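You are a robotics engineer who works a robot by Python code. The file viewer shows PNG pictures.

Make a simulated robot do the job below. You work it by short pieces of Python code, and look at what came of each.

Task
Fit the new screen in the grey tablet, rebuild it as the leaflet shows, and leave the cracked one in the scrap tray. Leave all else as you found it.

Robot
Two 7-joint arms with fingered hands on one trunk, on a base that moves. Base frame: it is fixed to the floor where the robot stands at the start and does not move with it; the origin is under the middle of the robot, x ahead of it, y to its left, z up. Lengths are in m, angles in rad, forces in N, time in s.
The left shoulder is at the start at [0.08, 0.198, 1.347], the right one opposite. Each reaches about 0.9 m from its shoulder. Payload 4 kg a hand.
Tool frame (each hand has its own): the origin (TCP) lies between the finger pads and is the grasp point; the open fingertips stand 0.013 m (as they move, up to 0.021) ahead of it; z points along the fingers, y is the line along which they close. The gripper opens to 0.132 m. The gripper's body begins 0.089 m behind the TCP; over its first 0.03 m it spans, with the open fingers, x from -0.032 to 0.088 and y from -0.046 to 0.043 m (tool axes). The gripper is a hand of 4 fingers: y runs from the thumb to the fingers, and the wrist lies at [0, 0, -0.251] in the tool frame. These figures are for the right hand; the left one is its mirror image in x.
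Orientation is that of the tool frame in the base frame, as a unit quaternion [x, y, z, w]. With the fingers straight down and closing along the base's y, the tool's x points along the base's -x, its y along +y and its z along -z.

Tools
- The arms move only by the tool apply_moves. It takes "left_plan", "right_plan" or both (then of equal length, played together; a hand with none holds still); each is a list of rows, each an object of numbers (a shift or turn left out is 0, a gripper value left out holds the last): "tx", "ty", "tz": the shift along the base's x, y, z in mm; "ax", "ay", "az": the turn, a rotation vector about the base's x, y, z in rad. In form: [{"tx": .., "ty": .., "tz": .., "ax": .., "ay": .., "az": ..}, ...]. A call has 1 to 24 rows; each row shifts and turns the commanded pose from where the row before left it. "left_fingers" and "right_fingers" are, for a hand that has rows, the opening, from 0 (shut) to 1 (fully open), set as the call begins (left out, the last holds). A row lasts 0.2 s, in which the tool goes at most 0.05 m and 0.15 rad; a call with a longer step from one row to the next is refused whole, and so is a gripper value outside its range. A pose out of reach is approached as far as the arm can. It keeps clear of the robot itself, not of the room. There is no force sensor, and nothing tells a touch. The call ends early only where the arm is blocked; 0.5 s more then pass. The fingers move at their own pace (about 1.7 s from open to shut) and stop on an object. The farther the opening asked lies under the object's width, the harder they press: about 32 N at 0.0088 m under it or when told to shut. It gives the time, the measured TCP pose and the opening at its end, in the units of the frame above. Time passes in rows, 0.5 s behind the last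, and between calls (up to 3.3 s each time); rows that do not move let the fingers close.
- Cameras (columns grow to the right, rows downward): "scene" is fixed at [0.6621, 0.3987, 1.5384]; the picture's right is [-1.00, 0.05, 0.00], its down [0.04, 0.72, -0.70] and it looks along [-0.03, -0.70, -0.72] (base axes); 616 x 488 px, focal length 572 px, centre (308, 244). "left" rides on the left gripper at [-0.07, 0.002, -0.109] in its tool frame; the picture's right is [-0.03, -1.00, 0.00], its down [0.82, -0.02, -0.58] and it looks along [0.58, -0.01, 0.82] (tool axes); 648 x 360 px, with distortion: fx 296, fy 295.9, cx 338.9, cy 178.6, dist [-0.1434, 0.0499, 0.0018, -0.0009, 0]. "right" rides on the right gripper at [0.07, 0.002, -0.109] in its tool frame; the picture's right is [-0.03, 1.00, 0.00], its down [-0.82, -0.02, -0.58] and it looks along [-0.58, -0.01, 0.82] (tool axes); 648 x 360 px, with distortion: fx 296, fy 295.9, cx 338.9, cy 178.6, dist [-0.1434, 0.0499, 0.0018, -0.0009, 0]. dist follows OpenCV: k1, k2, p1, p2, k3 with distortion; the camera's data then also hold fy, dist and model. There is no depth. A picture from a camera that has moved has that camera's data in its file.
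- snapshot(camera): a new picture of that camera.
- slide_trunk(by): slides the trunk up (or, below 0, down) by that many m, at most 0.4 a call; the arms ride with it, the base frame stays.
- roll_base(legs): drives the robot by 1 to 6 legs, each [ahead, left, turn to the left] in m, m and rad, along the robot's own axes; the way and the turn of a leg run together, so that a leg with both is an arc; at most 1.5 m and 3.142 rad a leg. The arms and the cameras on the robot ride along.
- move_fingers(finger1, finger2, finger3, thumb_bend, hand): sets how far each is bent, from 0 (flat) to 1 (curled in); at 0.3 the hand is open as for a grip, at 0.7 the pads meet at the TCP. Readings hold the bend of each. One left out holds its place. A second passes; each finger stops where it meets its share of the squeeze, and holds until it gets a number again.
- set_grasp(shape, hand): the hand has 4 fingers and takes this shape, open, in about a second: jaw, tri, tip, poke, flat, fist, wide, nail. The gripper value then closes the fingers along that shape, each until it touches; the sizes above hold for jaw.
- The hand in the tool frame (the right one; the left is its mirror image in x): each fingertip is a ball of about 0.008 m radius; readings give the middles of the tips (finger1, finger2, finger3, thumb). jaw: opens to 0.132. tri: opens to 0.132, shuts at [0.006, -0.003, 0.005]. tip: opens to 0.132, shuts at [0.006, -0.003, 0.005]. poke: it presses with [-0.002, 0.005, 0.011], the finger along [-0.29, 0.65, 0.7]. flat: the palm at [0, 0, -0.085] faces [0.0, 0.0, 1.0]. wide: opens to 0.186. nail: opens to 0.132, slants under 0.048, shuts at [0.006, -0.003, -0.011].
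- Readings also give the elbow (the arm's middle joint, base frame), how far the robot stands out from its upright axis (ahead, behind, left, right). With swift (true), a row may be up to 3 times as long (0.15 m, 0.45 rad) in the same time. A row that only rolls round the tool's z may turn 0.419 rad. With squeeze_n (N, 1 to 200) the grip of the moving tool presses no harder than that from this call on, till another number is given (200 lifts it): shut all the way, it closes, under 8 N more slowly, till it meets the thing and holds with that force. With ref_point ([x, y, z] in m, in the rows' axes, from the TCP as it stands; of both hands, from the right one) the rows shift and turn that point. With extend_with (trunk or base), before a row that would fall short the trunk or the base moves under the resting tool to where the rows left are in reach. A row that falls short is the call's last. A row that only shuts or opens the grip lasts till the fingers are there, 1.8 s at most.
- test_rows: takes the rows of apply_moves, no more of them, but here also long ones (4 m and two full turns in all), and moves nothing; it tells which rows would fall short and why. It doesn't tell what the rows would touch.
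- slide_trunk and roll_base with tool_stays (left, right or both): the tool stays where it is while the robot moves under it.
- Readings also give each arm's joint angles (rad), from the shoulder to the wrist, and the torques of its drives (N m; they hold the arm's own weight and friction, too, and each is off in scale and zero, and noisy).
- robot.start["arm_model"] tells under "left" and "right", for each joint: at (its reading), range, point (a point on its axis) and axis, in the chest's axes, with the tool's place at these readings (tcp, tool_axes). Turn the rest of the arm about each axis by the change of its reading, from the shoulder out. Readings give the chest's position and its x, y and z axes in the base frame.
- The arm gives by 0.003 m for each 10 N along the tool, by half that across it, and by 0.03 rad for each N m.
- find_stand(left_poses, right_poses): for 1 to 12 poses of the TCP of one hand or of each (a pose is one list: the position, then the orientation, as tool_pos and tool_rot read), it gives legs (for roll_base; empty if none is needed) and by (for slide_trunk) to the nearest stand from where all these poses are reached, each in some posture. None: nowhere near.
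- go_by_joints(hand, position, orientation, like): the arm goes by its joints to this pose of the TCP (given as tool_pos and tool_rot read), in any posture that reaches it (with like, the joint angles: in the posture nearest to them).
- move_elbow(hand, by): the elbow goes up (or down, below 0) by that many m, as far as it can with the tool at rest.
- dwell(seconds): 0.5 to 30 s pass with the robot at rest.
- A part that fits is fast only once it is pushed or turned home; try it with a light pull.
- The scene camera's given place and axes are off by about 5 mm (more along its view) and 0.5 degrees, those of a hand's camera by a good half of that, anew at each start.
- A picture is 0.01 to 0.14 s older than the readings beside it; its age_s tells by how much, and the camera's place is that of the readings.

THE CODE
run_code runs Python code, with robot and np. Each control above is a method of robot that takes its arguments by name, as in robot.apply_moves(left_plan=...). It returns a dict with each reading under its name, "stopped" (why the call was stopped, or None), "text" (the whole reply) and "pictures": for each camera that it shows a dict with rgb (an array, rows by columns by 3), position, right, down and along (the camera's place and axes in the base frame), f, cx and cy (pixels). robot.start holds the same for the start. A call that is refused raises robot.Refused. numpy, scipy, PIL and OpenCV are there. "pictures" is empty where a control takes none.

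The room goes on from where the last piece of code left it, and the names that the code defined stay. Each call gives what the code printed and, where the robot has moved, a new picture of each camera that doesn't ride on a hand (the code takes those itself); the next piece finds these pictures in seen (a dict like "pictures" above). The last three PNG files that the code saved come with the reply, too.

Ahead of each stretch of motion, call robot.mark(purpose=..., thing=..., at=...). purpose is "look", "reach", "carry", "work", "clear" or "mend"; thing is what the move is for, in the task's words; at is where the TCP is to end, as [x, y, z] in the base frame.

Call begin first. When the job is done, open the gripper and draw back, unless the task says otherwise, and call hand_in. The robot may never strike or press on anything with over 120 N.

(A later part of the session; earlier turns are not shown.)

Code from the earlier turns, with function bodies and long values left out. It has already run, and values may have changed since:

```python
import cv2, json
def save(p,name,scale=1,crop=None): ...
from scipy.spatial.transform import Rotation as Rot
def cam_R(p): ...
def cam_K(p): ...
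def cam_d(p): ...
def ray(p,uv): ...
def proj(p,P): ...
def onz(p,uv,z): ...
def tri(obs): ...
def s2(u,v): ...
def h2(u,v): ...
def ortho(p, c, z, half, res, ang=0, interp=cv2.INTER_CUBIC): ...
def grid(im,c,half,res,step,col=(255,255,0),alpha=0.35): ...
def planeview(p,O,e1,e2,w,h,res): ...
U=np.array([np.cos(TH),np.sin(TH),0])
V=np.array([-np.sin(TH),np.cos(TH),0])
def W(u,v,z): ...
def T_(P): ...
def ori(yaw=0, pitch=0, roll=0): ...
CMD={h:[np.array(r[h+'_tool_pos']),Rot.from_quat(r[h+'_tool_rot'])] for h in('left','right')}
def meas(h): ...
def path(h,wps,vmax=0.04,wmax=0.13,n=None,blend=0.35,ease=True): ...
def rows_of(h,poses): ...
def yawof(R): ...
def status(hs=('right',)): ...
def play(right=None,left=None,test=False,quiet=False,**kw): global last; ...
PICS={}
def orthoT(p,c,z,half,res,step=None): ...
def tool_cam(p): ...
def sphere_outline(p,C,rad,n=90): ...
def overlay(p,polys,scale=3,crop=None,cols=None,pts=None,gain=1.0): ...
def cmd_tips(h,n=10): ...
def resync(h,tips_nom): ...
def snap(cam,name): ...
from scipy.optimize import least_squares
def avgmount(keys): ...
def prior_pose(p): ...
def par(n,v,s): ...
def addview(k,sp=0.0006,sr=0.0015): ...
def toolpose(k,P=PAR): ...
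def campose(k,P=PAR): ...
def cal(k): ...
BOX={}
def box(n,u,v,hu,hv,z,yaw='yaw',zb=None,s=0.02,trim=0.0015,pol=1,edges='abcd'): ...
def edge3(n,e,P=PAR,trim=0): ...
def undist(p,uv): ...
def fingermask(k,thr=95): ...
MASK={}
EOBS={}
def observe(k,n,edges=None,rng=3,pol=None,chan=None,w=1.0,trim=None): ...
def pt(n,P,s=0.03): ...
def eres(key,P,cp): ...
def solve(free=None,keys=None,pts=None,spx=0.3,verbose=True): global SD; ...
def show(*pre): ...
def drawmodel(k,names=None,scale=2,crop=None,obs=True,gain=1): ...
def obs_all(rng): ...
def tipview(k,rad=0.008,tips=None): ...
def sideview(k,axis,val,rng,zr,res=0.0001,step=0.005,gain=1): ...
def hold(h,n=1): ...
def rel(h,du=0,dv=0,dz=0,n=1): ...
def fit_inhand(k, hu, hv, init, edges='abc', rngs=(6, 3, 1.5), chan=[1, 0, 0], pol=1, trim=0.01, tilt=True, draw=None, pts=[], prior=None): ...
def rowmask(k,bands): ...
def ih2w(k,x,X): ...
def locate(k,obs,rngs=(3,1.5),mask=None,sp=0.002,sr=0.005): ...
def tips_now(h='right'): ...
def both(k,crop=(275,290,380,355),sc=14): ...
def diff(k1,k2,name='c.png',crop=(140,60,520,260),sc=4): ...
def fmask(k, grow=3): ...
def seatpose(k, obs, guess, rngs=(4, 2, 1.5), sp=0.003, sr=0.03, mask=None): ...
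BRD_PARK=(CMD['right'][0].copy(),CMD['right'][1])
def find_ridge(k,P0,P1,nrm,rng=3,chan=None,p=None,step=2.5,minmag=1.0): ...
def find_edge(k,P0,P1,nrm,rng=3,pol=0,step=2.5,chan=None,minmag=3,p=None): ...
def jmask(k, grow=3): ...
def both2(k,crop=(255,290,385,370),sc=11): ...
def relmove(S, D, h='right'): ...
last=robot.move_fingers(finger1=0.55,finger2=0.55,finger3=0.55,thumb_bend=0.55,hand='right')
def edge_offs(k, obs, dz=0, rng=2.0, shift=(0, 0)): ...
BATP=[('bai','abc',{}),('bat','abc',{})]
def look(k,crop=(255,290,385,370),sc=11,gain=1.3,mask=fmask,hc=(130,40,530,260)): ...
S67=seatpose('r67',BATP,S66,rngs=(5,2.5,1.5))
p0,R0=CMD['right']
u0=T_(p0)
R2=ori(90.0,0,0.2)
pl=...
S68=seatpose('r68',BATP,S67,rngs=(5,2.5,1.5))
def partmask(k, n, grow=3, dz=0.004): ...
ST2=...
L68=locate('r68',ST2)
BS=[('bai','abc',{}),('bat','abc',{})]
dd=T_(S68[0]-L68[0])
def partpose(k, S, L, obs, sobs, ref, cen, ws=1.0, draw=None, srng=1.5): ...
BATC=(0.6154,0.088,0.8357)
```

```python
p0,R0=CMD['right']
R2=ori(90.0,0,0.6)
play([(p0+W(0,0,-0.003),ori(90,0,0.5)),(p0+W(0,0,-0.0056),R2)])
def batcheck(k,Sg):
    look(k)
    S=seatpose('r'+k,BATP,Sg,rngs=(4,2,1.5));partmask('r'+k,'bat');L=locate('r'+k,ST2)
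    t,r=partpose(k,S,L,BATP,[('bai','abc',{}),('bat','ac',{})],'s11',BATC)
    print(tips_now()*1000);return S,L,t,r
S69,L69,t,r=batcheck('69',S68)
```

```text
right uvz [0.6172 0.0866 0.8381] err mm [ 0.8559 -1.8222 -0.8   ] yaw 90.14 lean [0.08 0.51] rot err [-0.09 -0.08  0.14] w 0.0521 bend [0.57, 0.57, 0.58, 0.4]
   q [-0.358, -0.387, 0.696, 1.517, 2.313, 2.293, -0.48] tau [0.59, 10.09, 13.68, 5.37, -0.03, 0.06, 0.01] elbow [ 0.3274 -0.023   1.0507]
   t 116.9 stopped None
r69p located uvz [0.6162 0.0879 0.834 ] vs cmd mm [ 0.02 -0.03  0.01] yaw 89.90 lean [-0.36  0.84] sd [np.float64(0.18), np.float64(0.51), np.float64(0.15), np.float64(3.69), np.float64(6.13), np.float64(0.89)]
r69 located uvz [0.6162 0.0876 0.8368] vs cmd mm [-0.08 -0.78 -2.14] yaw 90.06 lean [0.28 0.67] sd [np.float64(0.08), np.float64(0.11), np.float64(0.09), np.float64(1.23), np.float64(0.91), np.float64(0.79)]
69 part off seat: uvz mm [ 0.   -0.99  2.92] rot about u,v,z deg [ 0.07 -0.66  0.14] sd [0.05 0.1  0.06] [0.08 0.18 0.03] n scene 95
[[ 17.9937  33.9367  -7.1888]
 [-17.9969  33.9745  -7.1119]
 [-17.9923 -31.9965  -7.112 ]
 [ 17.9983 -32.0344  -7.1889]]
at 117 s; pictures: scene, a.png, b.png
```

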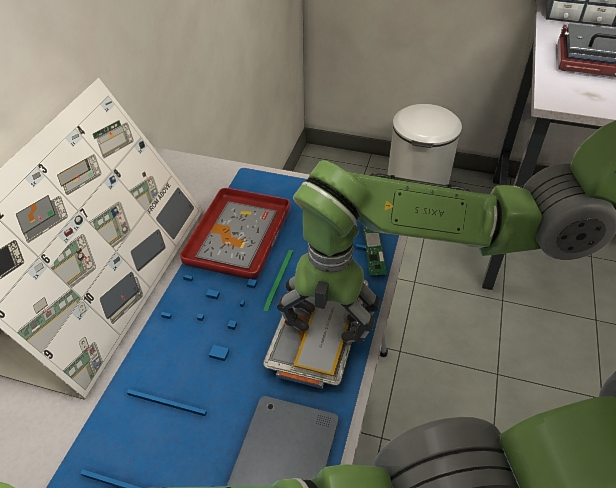

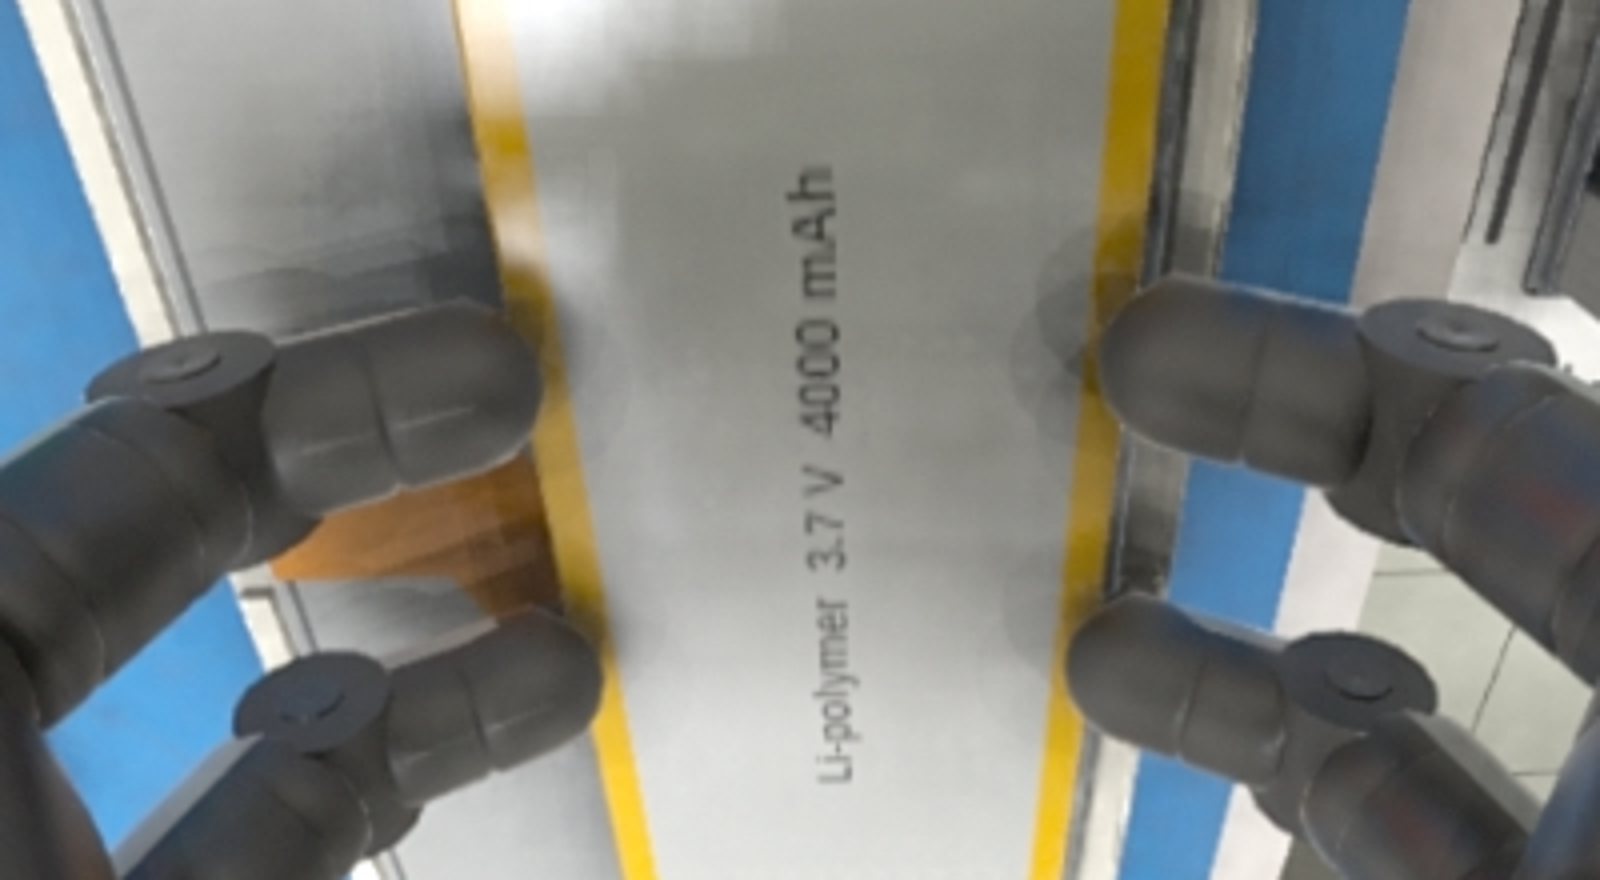

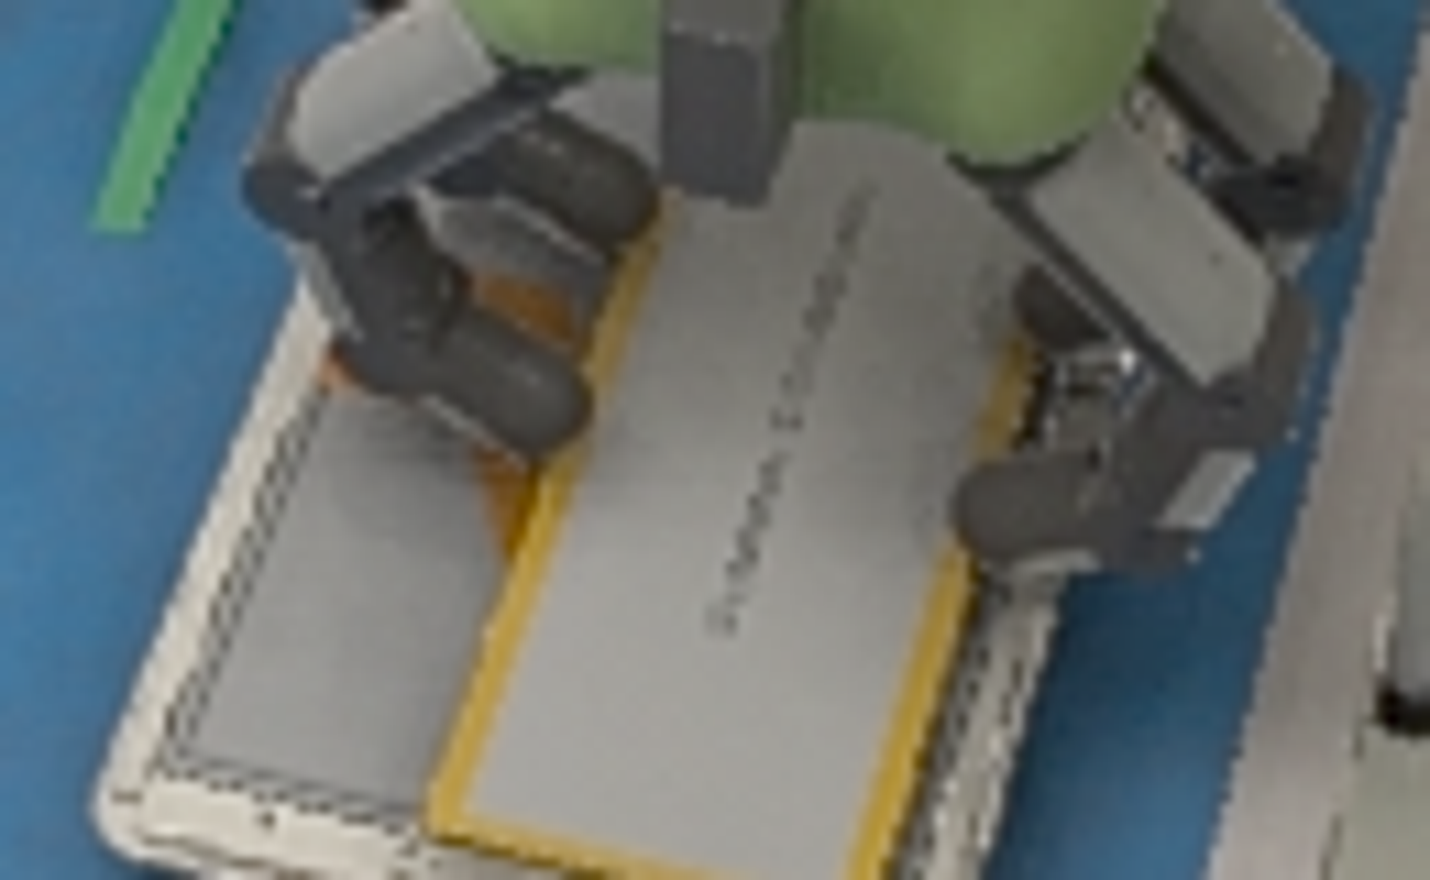

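```python
p0,R0=CMD['right']
play([(p0+W(0,0.0008,0),R0),(p0+W(0,0.0008,-0.001),R0)])
S70,L70,t,r=batcheck('70',S69)
```

```text
right uvz [0.615  0.0876 0.8375] err mm [-1.3086 -1.5759 -0.4   ] yaw 89.98 lean [0.08 0.51] rot err [-0.09 -0.08 -0.02] w 0.0521 bend [0.57, 0.57, 0.58, 0.4]
   q [-0.361, -0.387, 0.695, 1.517, 2.314, 2.292, -0.475] tau [0.3, 9.78, 14.23, 5.49, 0.06, -0.06, 0.0] elbow [ 0.3284 -0.0221  1.0509]
   t 117.5 stopped None
r70p located uvz [0.6162 0.0879 0.834 ] vs cmd mm [ 0.   -0.01  0.02] yaw 89.90 lean [-0.37  0.83] sd [np.float64(0.18), np.float64(0.51), np.float64(0.15), np.float64(3.7), np.float64(6.12), np.float64(0.9)]
r70 located uvz [0.6161 0.0889 0.8363] vs cmd mm [-0.25 -0.31 -1.62] yaw 90.01 lean [0.26 0.68] sd [np.float64(0.08), np.float64(0.1), np.float64(0.09), np.float64(1.2), np.float64(0.88), np.float64(0.76)]
70 part off seat: uvz mm [-0.17  0.33  2.41] rot about u,v,z deg [ 0.06 -0.67  0.09] sd [0.05 0.1  0.06] [0.08 0.18 0.03] n scene 95
[[ 18.0669  33.978   -7.1896]
 [-17.9566  33.9214  -7.1124]
 [-17.9849 -32.1441  -7.1121]
 [ 18.0057 -32.1819  -7.1889]]
at 118 s; pictures: scene, a.png, b.png
```

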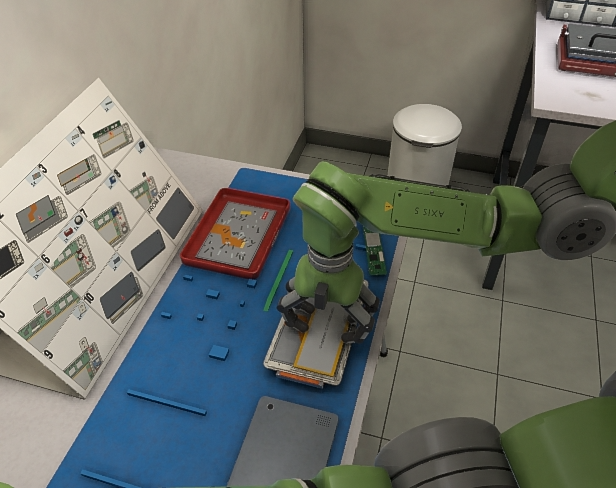

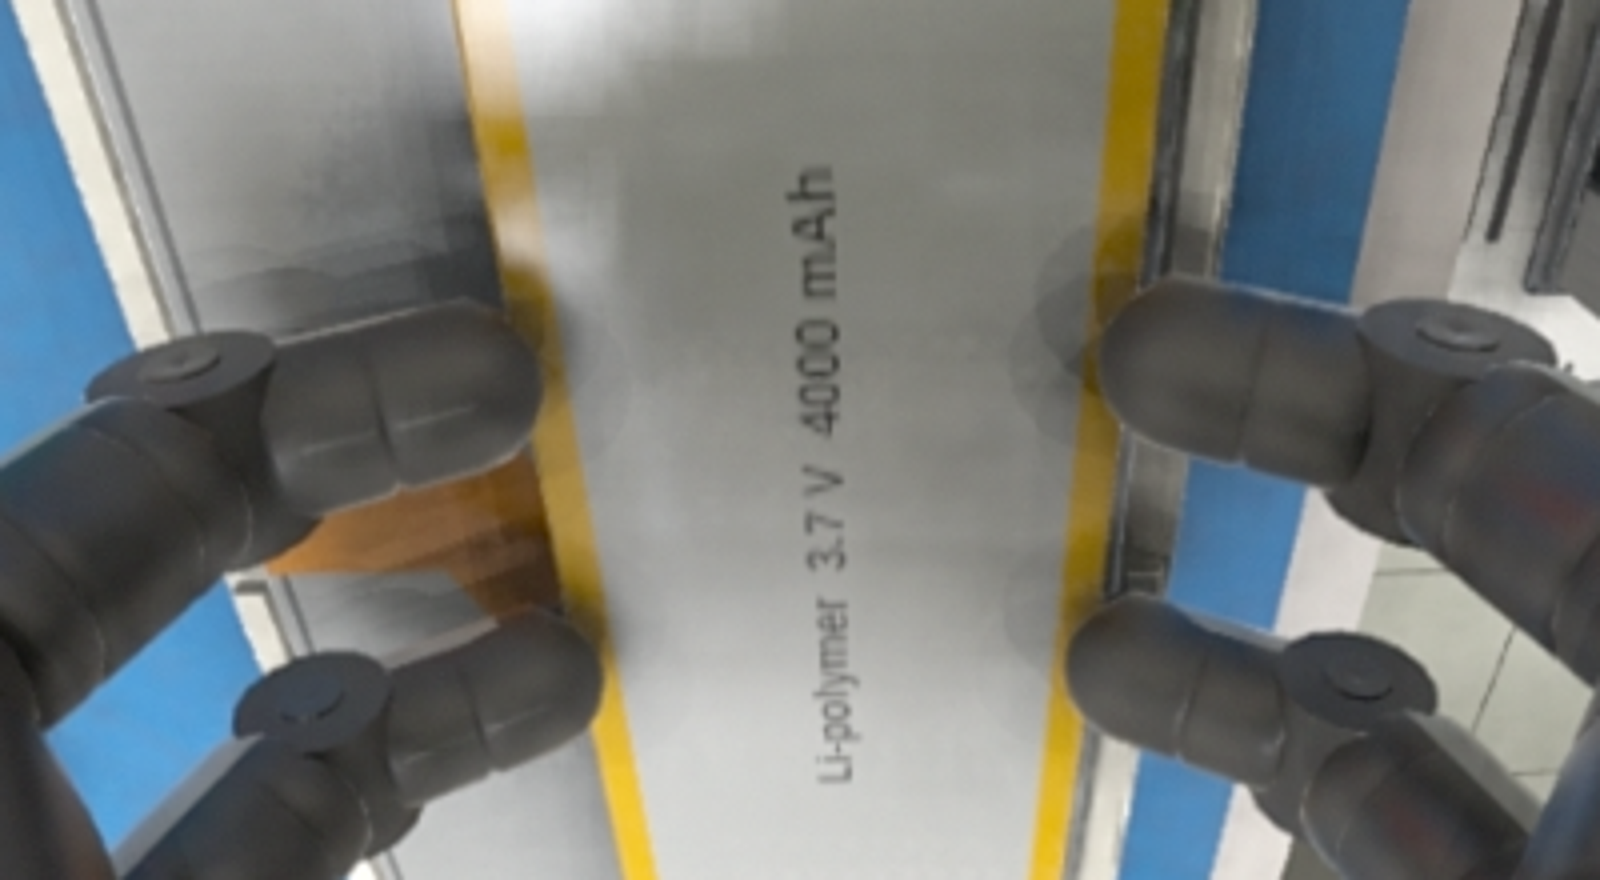

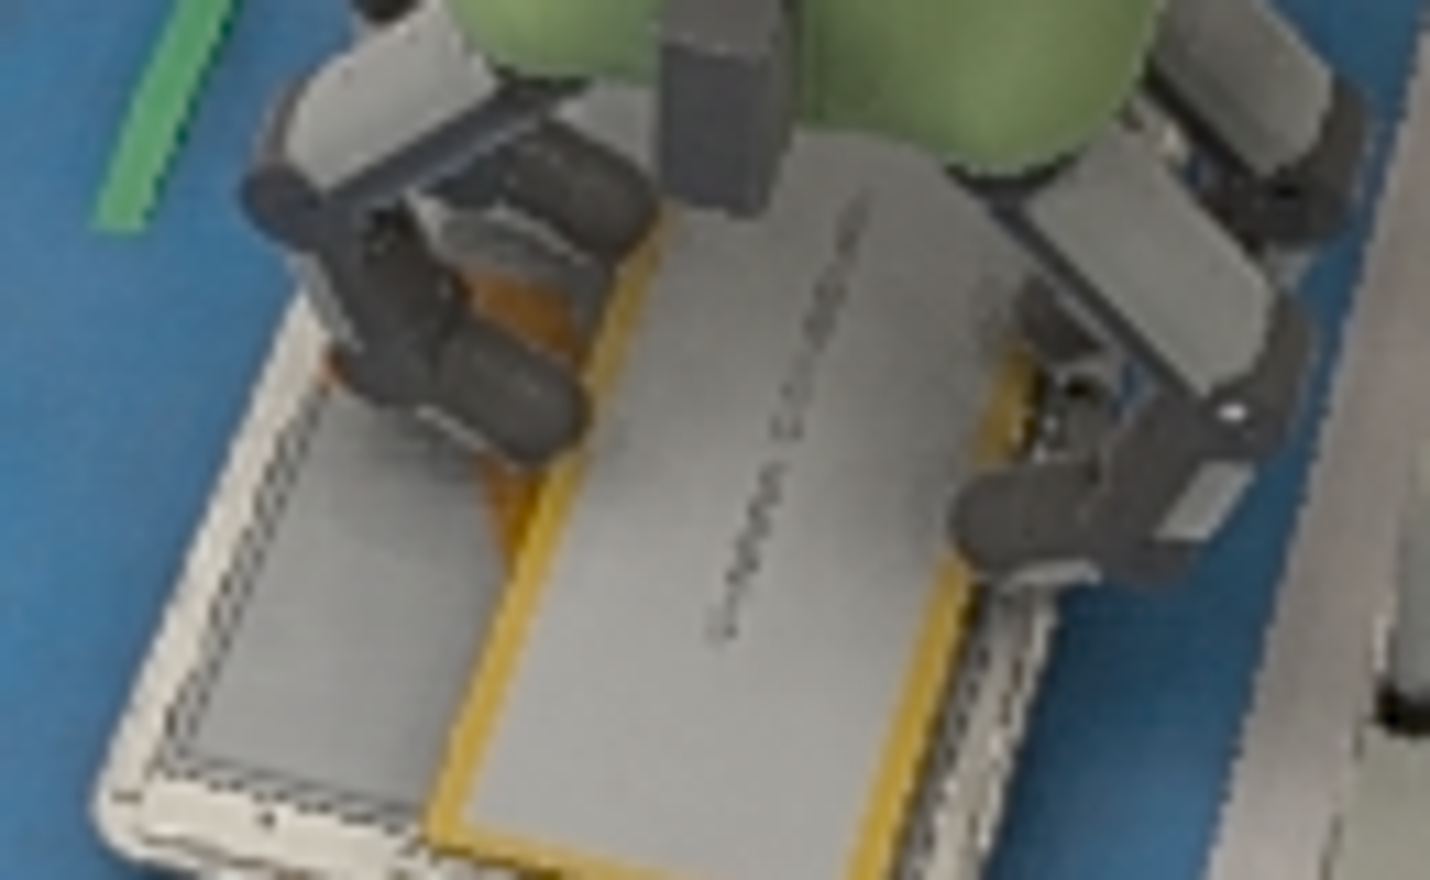

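```python
p0,R0=CMD['right']
play([(p0+W(0.0001,-0.0002,-0.001),R0),(p0+W(0.0001,-0.0002,-0.002),R0),(p0+W(0.0001,-0.0002,-0.003),R0)])
S71,L71,t,r=batcheck('71',S70)
```

```text
right uvz [0.6155 0.0884 0.8344] err mm [-0.9449 -0.579  -0.5   ] yaw 89.98 lean [0.05 0.67] rot err [ 0.07 -0.05 -0.02] w 0.0521 bend [0.57, 0.57, 0.58, 0.4]
   q [-0.361, -0.382, 0.686, 1.513, 2.323, 2.281, -0.469] tau [-0.13, 9.02, 13.26, 4.86, 0.29, 0.07, 0.03] elbow [ 0.3293 -0.0233  1.0434]
   t 118.4 stopped None
r71p located uvz [0.6162 0.0878 0.8339] vs cmd mm [ 0.   -0.07 -0.1 ] yaw 89.88 lean [-0.32  0.23] sd [np.float64(0.18), np.float64(0.51), np.float64(0.15), np.float64(3.87), np.float64(6.86), np.float64(0.9)]
r71 located uvz [0.6163 0.0891 0.8339] vs cmd mm [-0.07  0.15 -1.05] yaw 90.05 lean [0.25 0.8 ] sd [np.float64(0.08), np.float64(0.1), np.float64(0.09), np.float64(1.17), np.float64(0.87), np.float64(0.77)]
71 part off seat: uvz mm [0.14 0.56 0.08] rot about u,v,z deg [ 0.76 -0.42  0.15] sd [0.05 0.1  0.06] [0.09 0.23 0.03] n scene 94
[[ 18.0558  34.0122  -7.1895]
 [-17.9677  33.9556  -7.1122]
 [-18.0905 -32.077   -7.111 ]
 [ 17.9001 -32.1148  -7.1878]]
at 118 s; pictures: scene, a.png, b.png
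```

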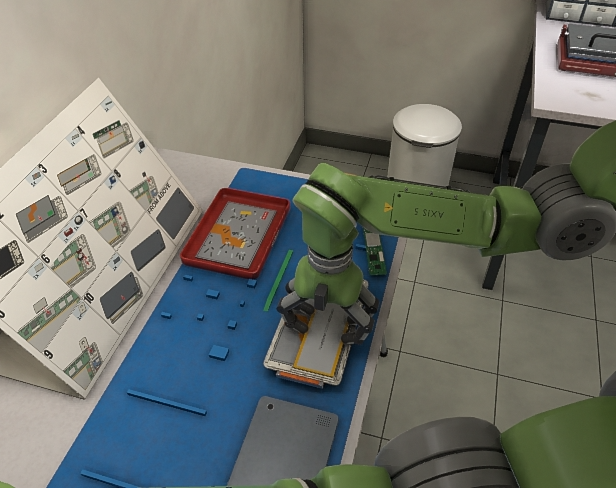

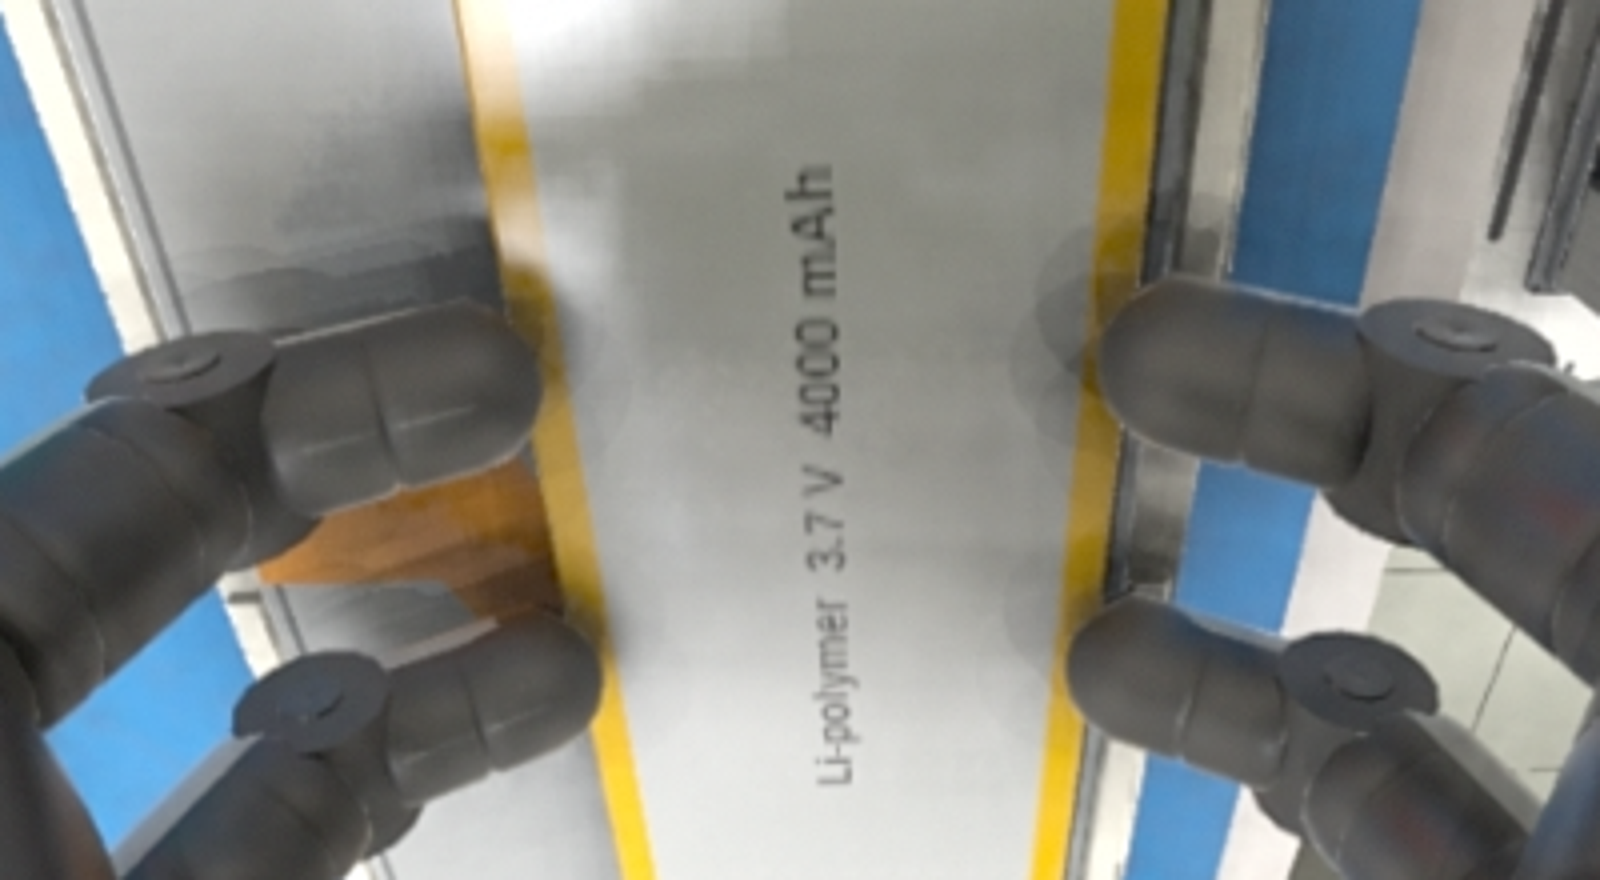

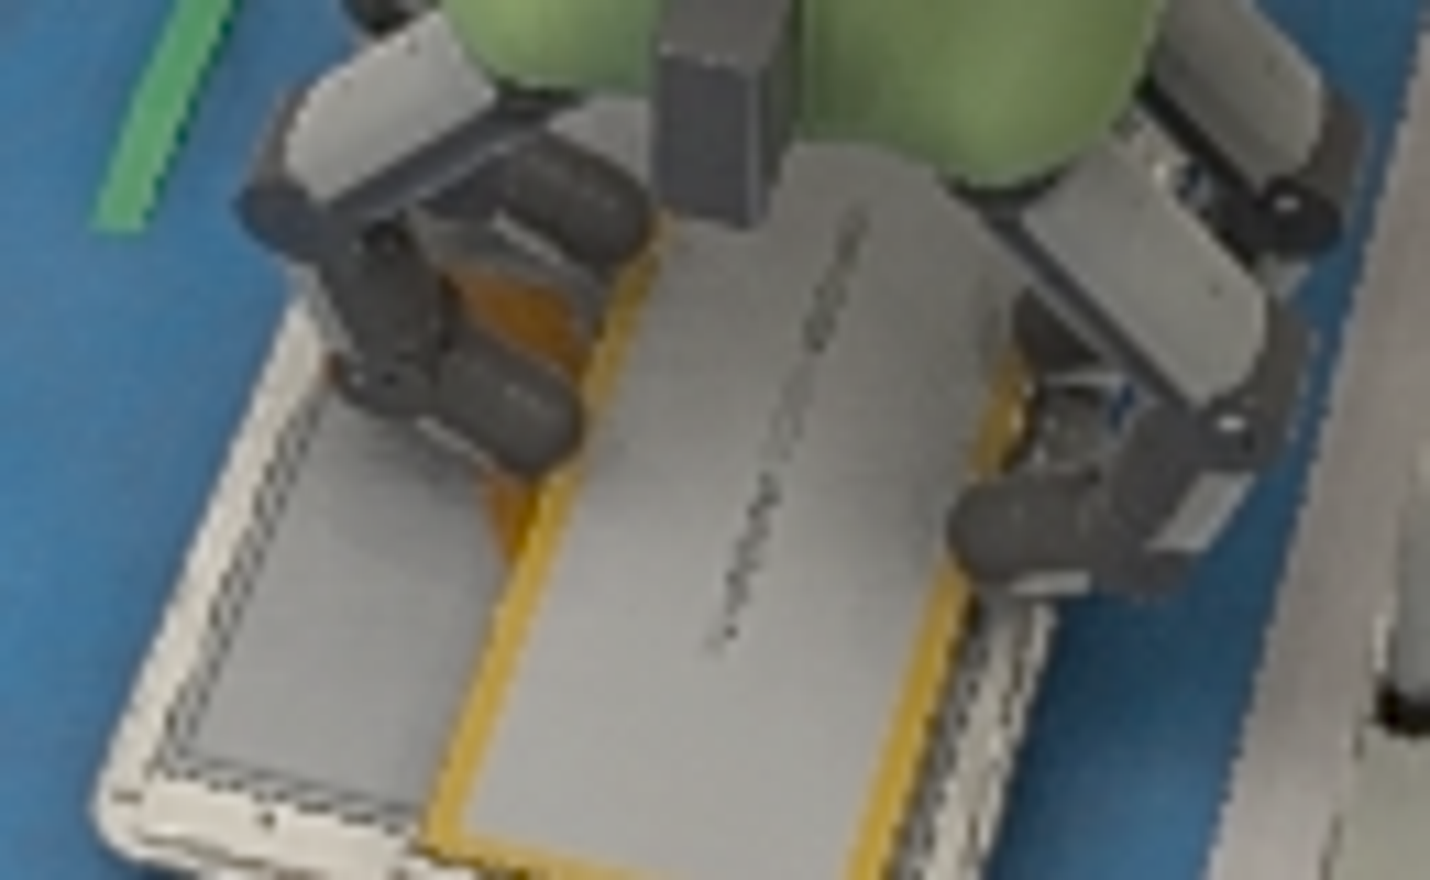

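```python
p0,R0=CMD['right']
play([(p0+W(0,-0.0007,0),R0)])
S72,L72,t,r=batcheck('72',S71)
```

```text
right uvz [0.6152 0.0879 0.8356] err mm [-1.1911 -0.3883  0.7   ] yaw 89.98 lean [-0.01  0.57] rot err [-0.03  0.01 -0.02] w 0.0522 bend [0.57, 0.57, 0.58, 0.4]
   q [-0.36, -0.38, 0.686, 1.511, 2.323, 2.279, -0.469] tau [1.48, 8.52, 13.4, 4.45, -0.33, -0.25, -0.07] elbow [ 0.3293 -0.0233  1.0434]
   t 118.8 stopped None
r72p located uvz [0.6162 0.0883 0.834 ] vs cmd mm [-0.03  0.5   0.09] yaw 89.91 lean [0.1  0.67] sd [np.float64(0.18), np.float64(0.51), np.float64(0.15), np.float64(3.78), np.float64(6.55), np.float64(0.89)]
r72 located uvz [0.6162 0.0888 0.8333] vs cmd mm [-0.19  0.55 -1.56] yaw 90.03 lean [0.18 0.77] sd [np.float64(0.08), np.float64(0.1), np.float64(0.09), np.float64(1.16), np.float64(0.89), np.float64(0.78)]
72 part off seat: uvz mm [ 0.06  0.05 -0.55] rot about u,v,z deg [0.24 0.11 0.11] sd [0.05 0.11 0.06] [0.1  0.28 0.03] n scene 93
[[ 17.9553  33.9094  -7.1884]
 [-18.0682  33.8527  -7.1112]
 [-18.0307 -32.0239  -7.1116]
 [ 17.927  -32.1561  -7.1881]]
at 119 s; pictures: scene, a.png, b.png
```

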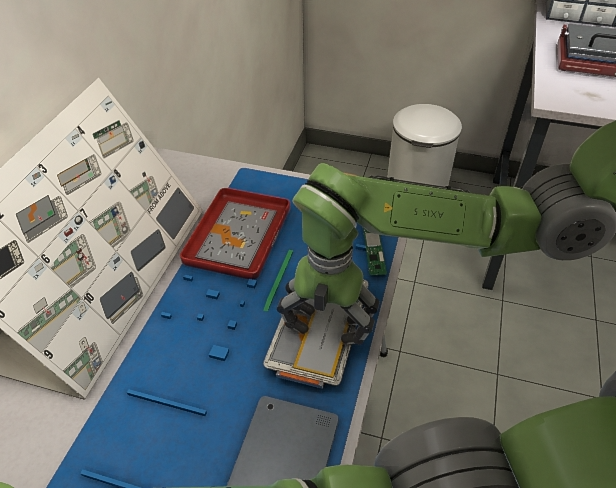

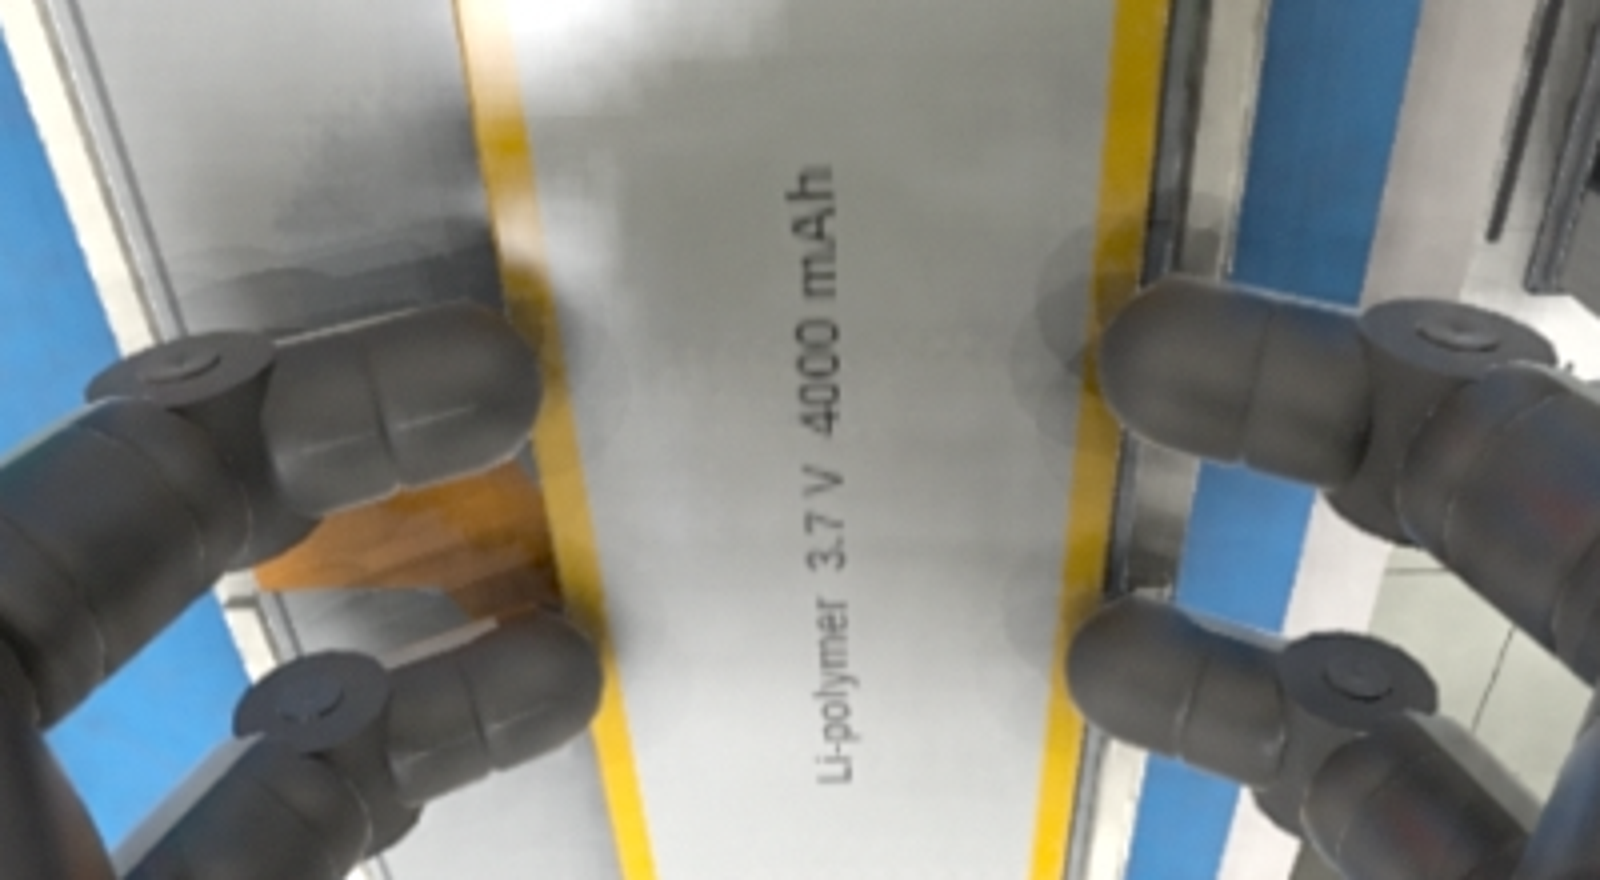

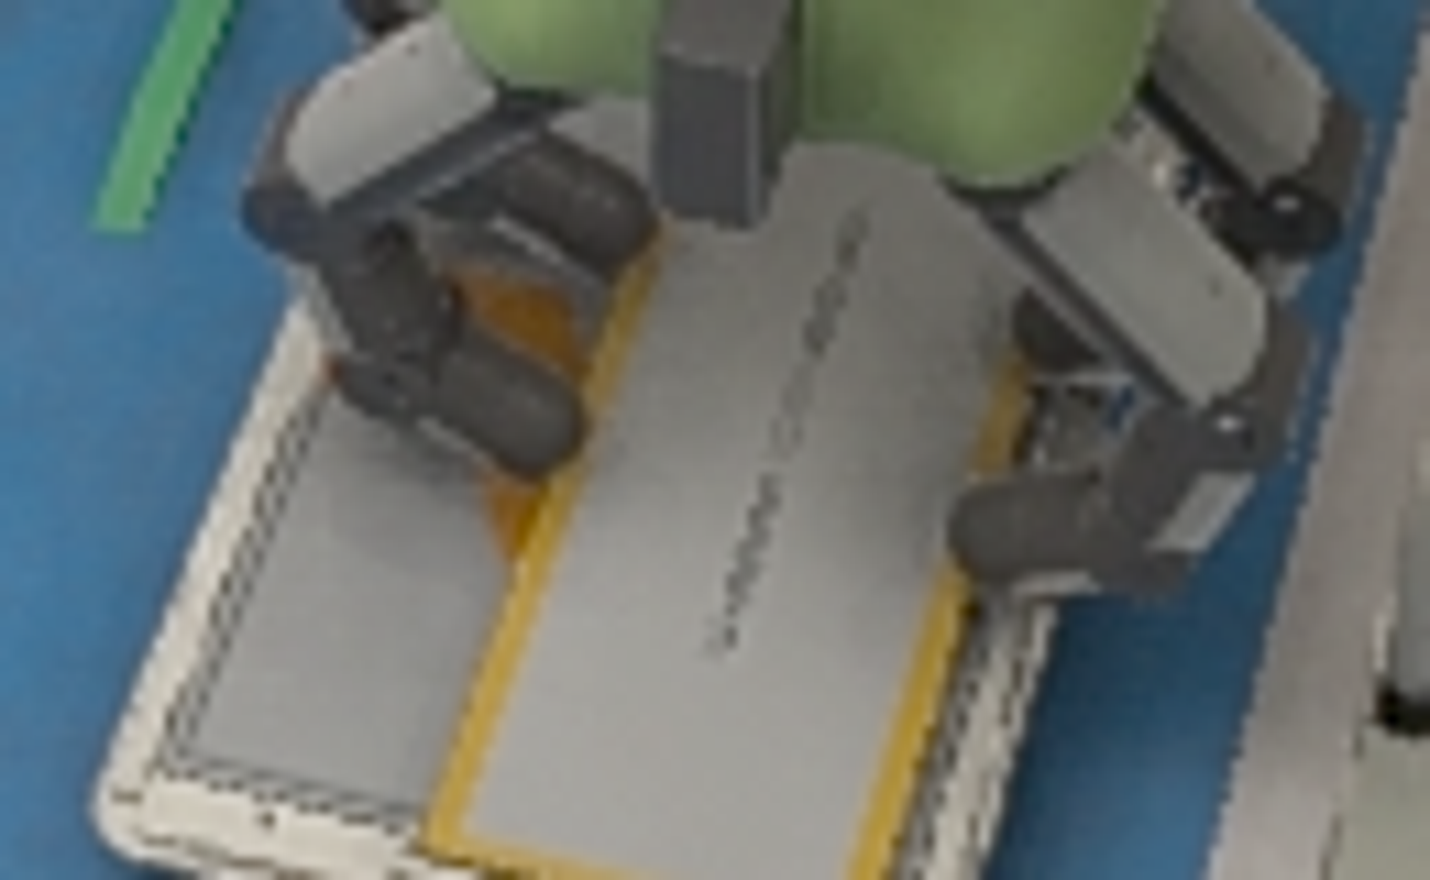

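```python
p0,R0=CMD['right']
tau0=np.array(last['right_joint torques'])
robot.mark(purpose='work',thing='battery',at=list(S72[0]))
R2=ori(90,0,0.3)
play([(p0+W(0,0,z),R2) for z in (-0.002,-0.004,-0.006)])
look('73')
S73=seatpose('r73',BATP,S72,rngs=(4,2,1.5));partmask('r73','bat');PICS['r73']['contact']=True;PICS['r73']['pp'],PICS['r73']['pR']=L72
L73=locate('r73',ST2)
t,r=partpose('73',S73,L73,BATP,[('bai','abc',{}),('bat','ac',{})],'s11',BATC)
print(tips_now()*1000,np.array(last['right_joint torques'])-tau0)
```

```text
right uvz [0.6156 0.0881 0.8351] err mm [-0.8462 -0.1623  6.2   ] yaw 89.98 lean [0.13 0.19] rot err [-0.11 -0.13 -0.02] w 0.0518 bend [0.57, 0.57, 0.58, 0.4]
   q [-0.365, -0.375, 0.682, 1.506, 2.32, 2.276, -0.463] tau [-0.42, 5.78, 8.23, 2.65, 0.48, -0.46, 0.07] elbow [ 0.3281 -0.021   1.0504]
   t 119.5 stopped None
r73p located uvz [0.6163 0.0884 0.8336] vs cmd mm [ 0.13  0.08 -0.39] yaw 89.88 lean [0.32 0.35] sd [np.float64(0.18), np.float64(0.5), np.float64(0.15), np.float64(3.8), np.float64(6.67), np.float64(0.89)]
r73 located uvz [0.6166 0.089  0.8329] vs cmd mm [0.15 0.73 3.98] yaw 89.98 lean [0.3  0.49] sd [np.float64(0.08), np.float64(0.11), np.float64(0.09), np.float64(1.16), np.float64(0.92), np.float64(0.77)]
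73 part off seat: uvz mm [ 0.27  0.25 -0.65] rot about u,v,z deg [0.24 0.17 0.1 ] sd [0.05 0.11 0.06] [0.1  0.31 0.03] n scene 93
[[ 17.9438  34.9853  -7.0941]
 [-18.0791  34.9287  -7.1054]
 [-17.9806 -31.0753  -7.206 ]
 [ 17.8689 -32.1232  -7.2937]] [-1.9  -2.74 -5.17 -1.8   0.81 -0.21  0.14]
at 120 s; pictures: scene, a.png, b.png
```

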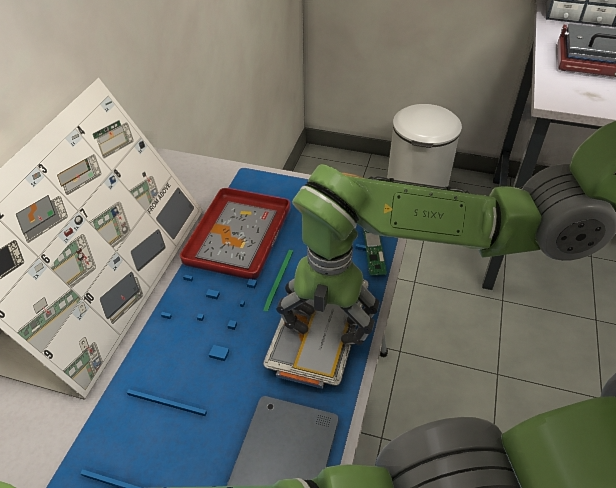

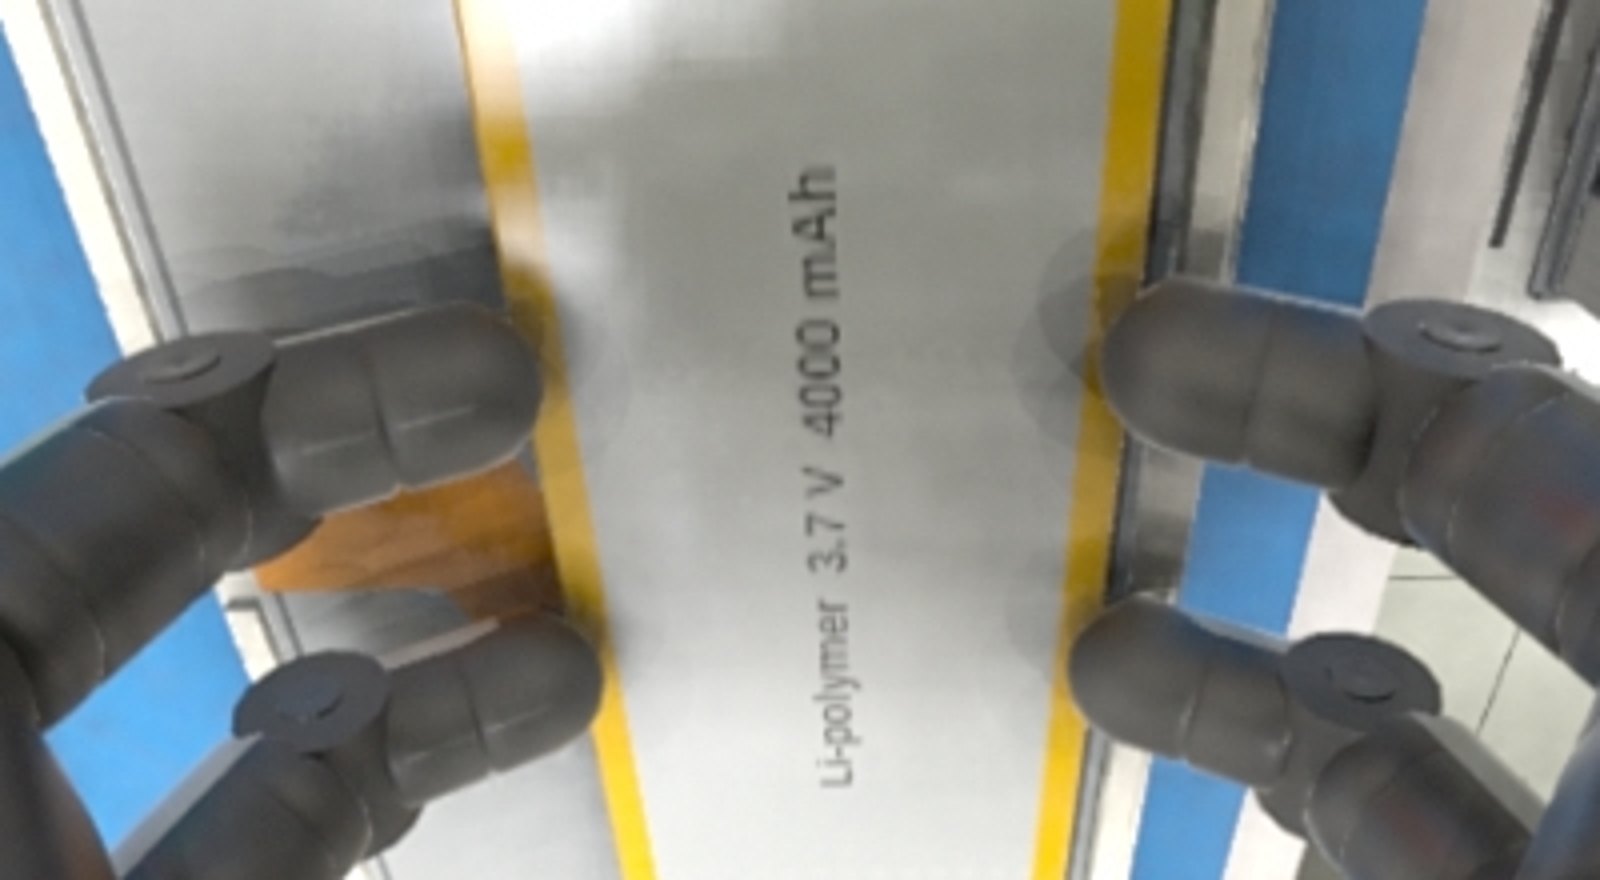

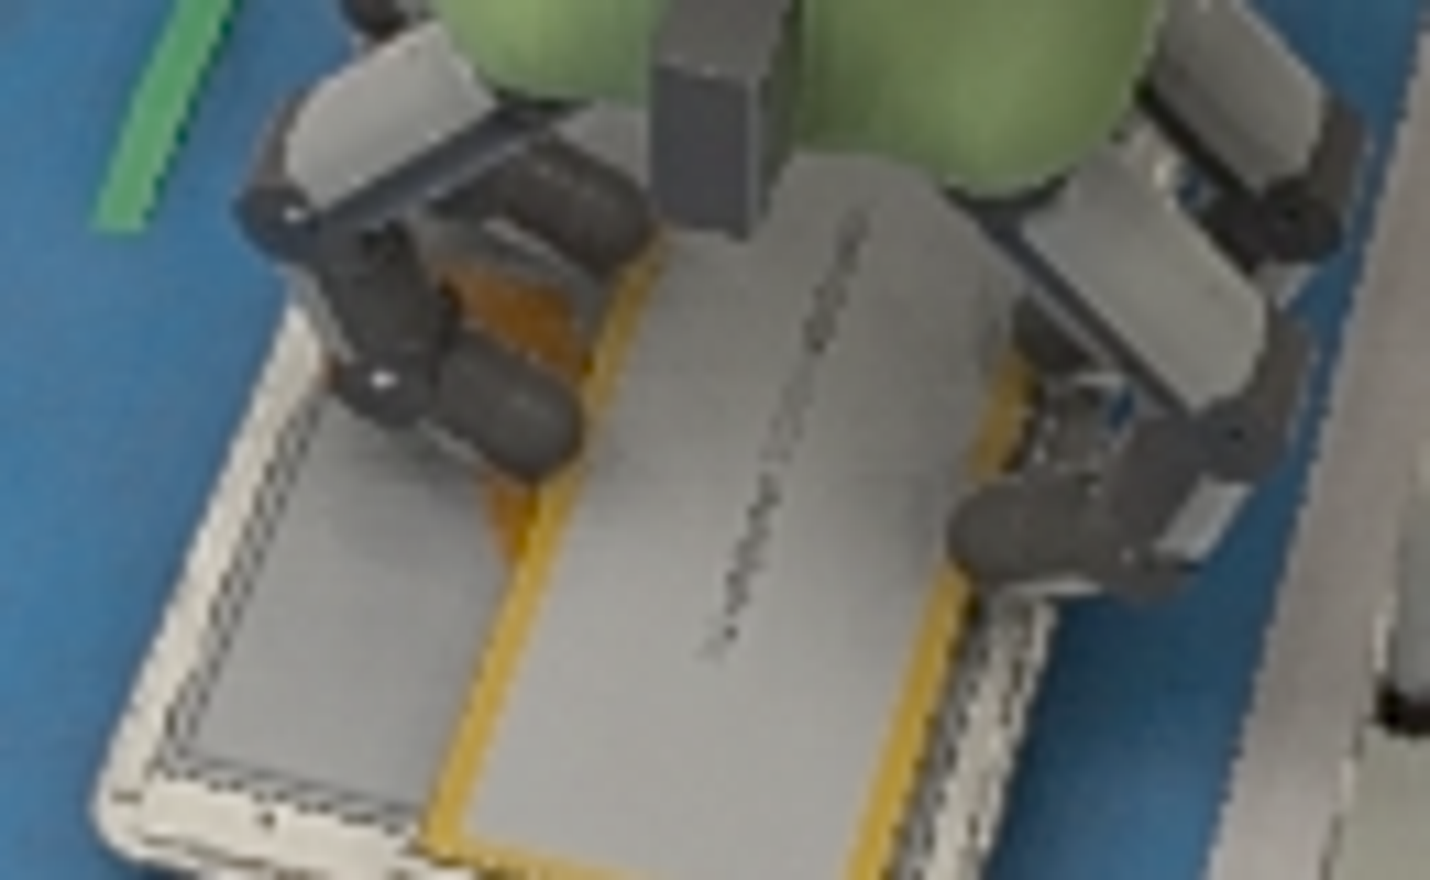

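```python
p0,R0=CMD['right']
robot.mark(purpose='clear',thing='battery',at=list(p0+[0,0,0.02]))
play([(p0+[0,0,z],R0) for z in (0.005,0.010,0.02)],right_fingers=0.42,quiet=True)
look('74')
S74=seatpose('r74',BATP,(W(0.6163,0.0884,0.848),ori(90)),rngs=(4,2,1.5));partmask('r74','bat');L74=locate('r74',ST2)
t,r=partpose('74',S74,L74,BATP,[('bai','abc',{}),('bat','ac',{})],'s11',BATC)
print(T_(BRD_PARK[0]),yawof(BRD_PARK[1]))
ims=[overlay(PICS[k],[],2,gain=1.2) for k in ('r28','r29','r30') if k in PICS]
save(np.vstack(ims[1:]),'c.png')
```

```text
r74p located uvz [0.616  0.0866 0.8476] vs cmd mm [-0.33 -1.82 -0.42] yaw 89.92 lean [0.29 0.4 ] sd [np.float64(0.24), np.float64(0.59), np.float64(0.17), np.float64(4.65), np.float64(7.42), np.float64(1.0)]
r74 located uvz [0.6162 0.0873 0.8468] vs cmd mm [-0.23 -1.01 -2.09] yaw 90.01 lean [0.24 0.46] sd [np.float64(0.08), np.float64(0.12), np.float64(0.11), np.float64(1.36), np.float64(0.85), np.float64(0.74)]
74 part off seat: uvz mm [ 0.21  0.16 -0.62] rot about u,v,z deg [0.27 0.24 0.08] sd [0.05 0.1  0.07] [0.1  0.28 0.03] n scene 102
[ 0.5918 -0.1422  0.8081] 108.19999999999999
at 121 s; pictures: scene, a.png, b.png, c.png
```

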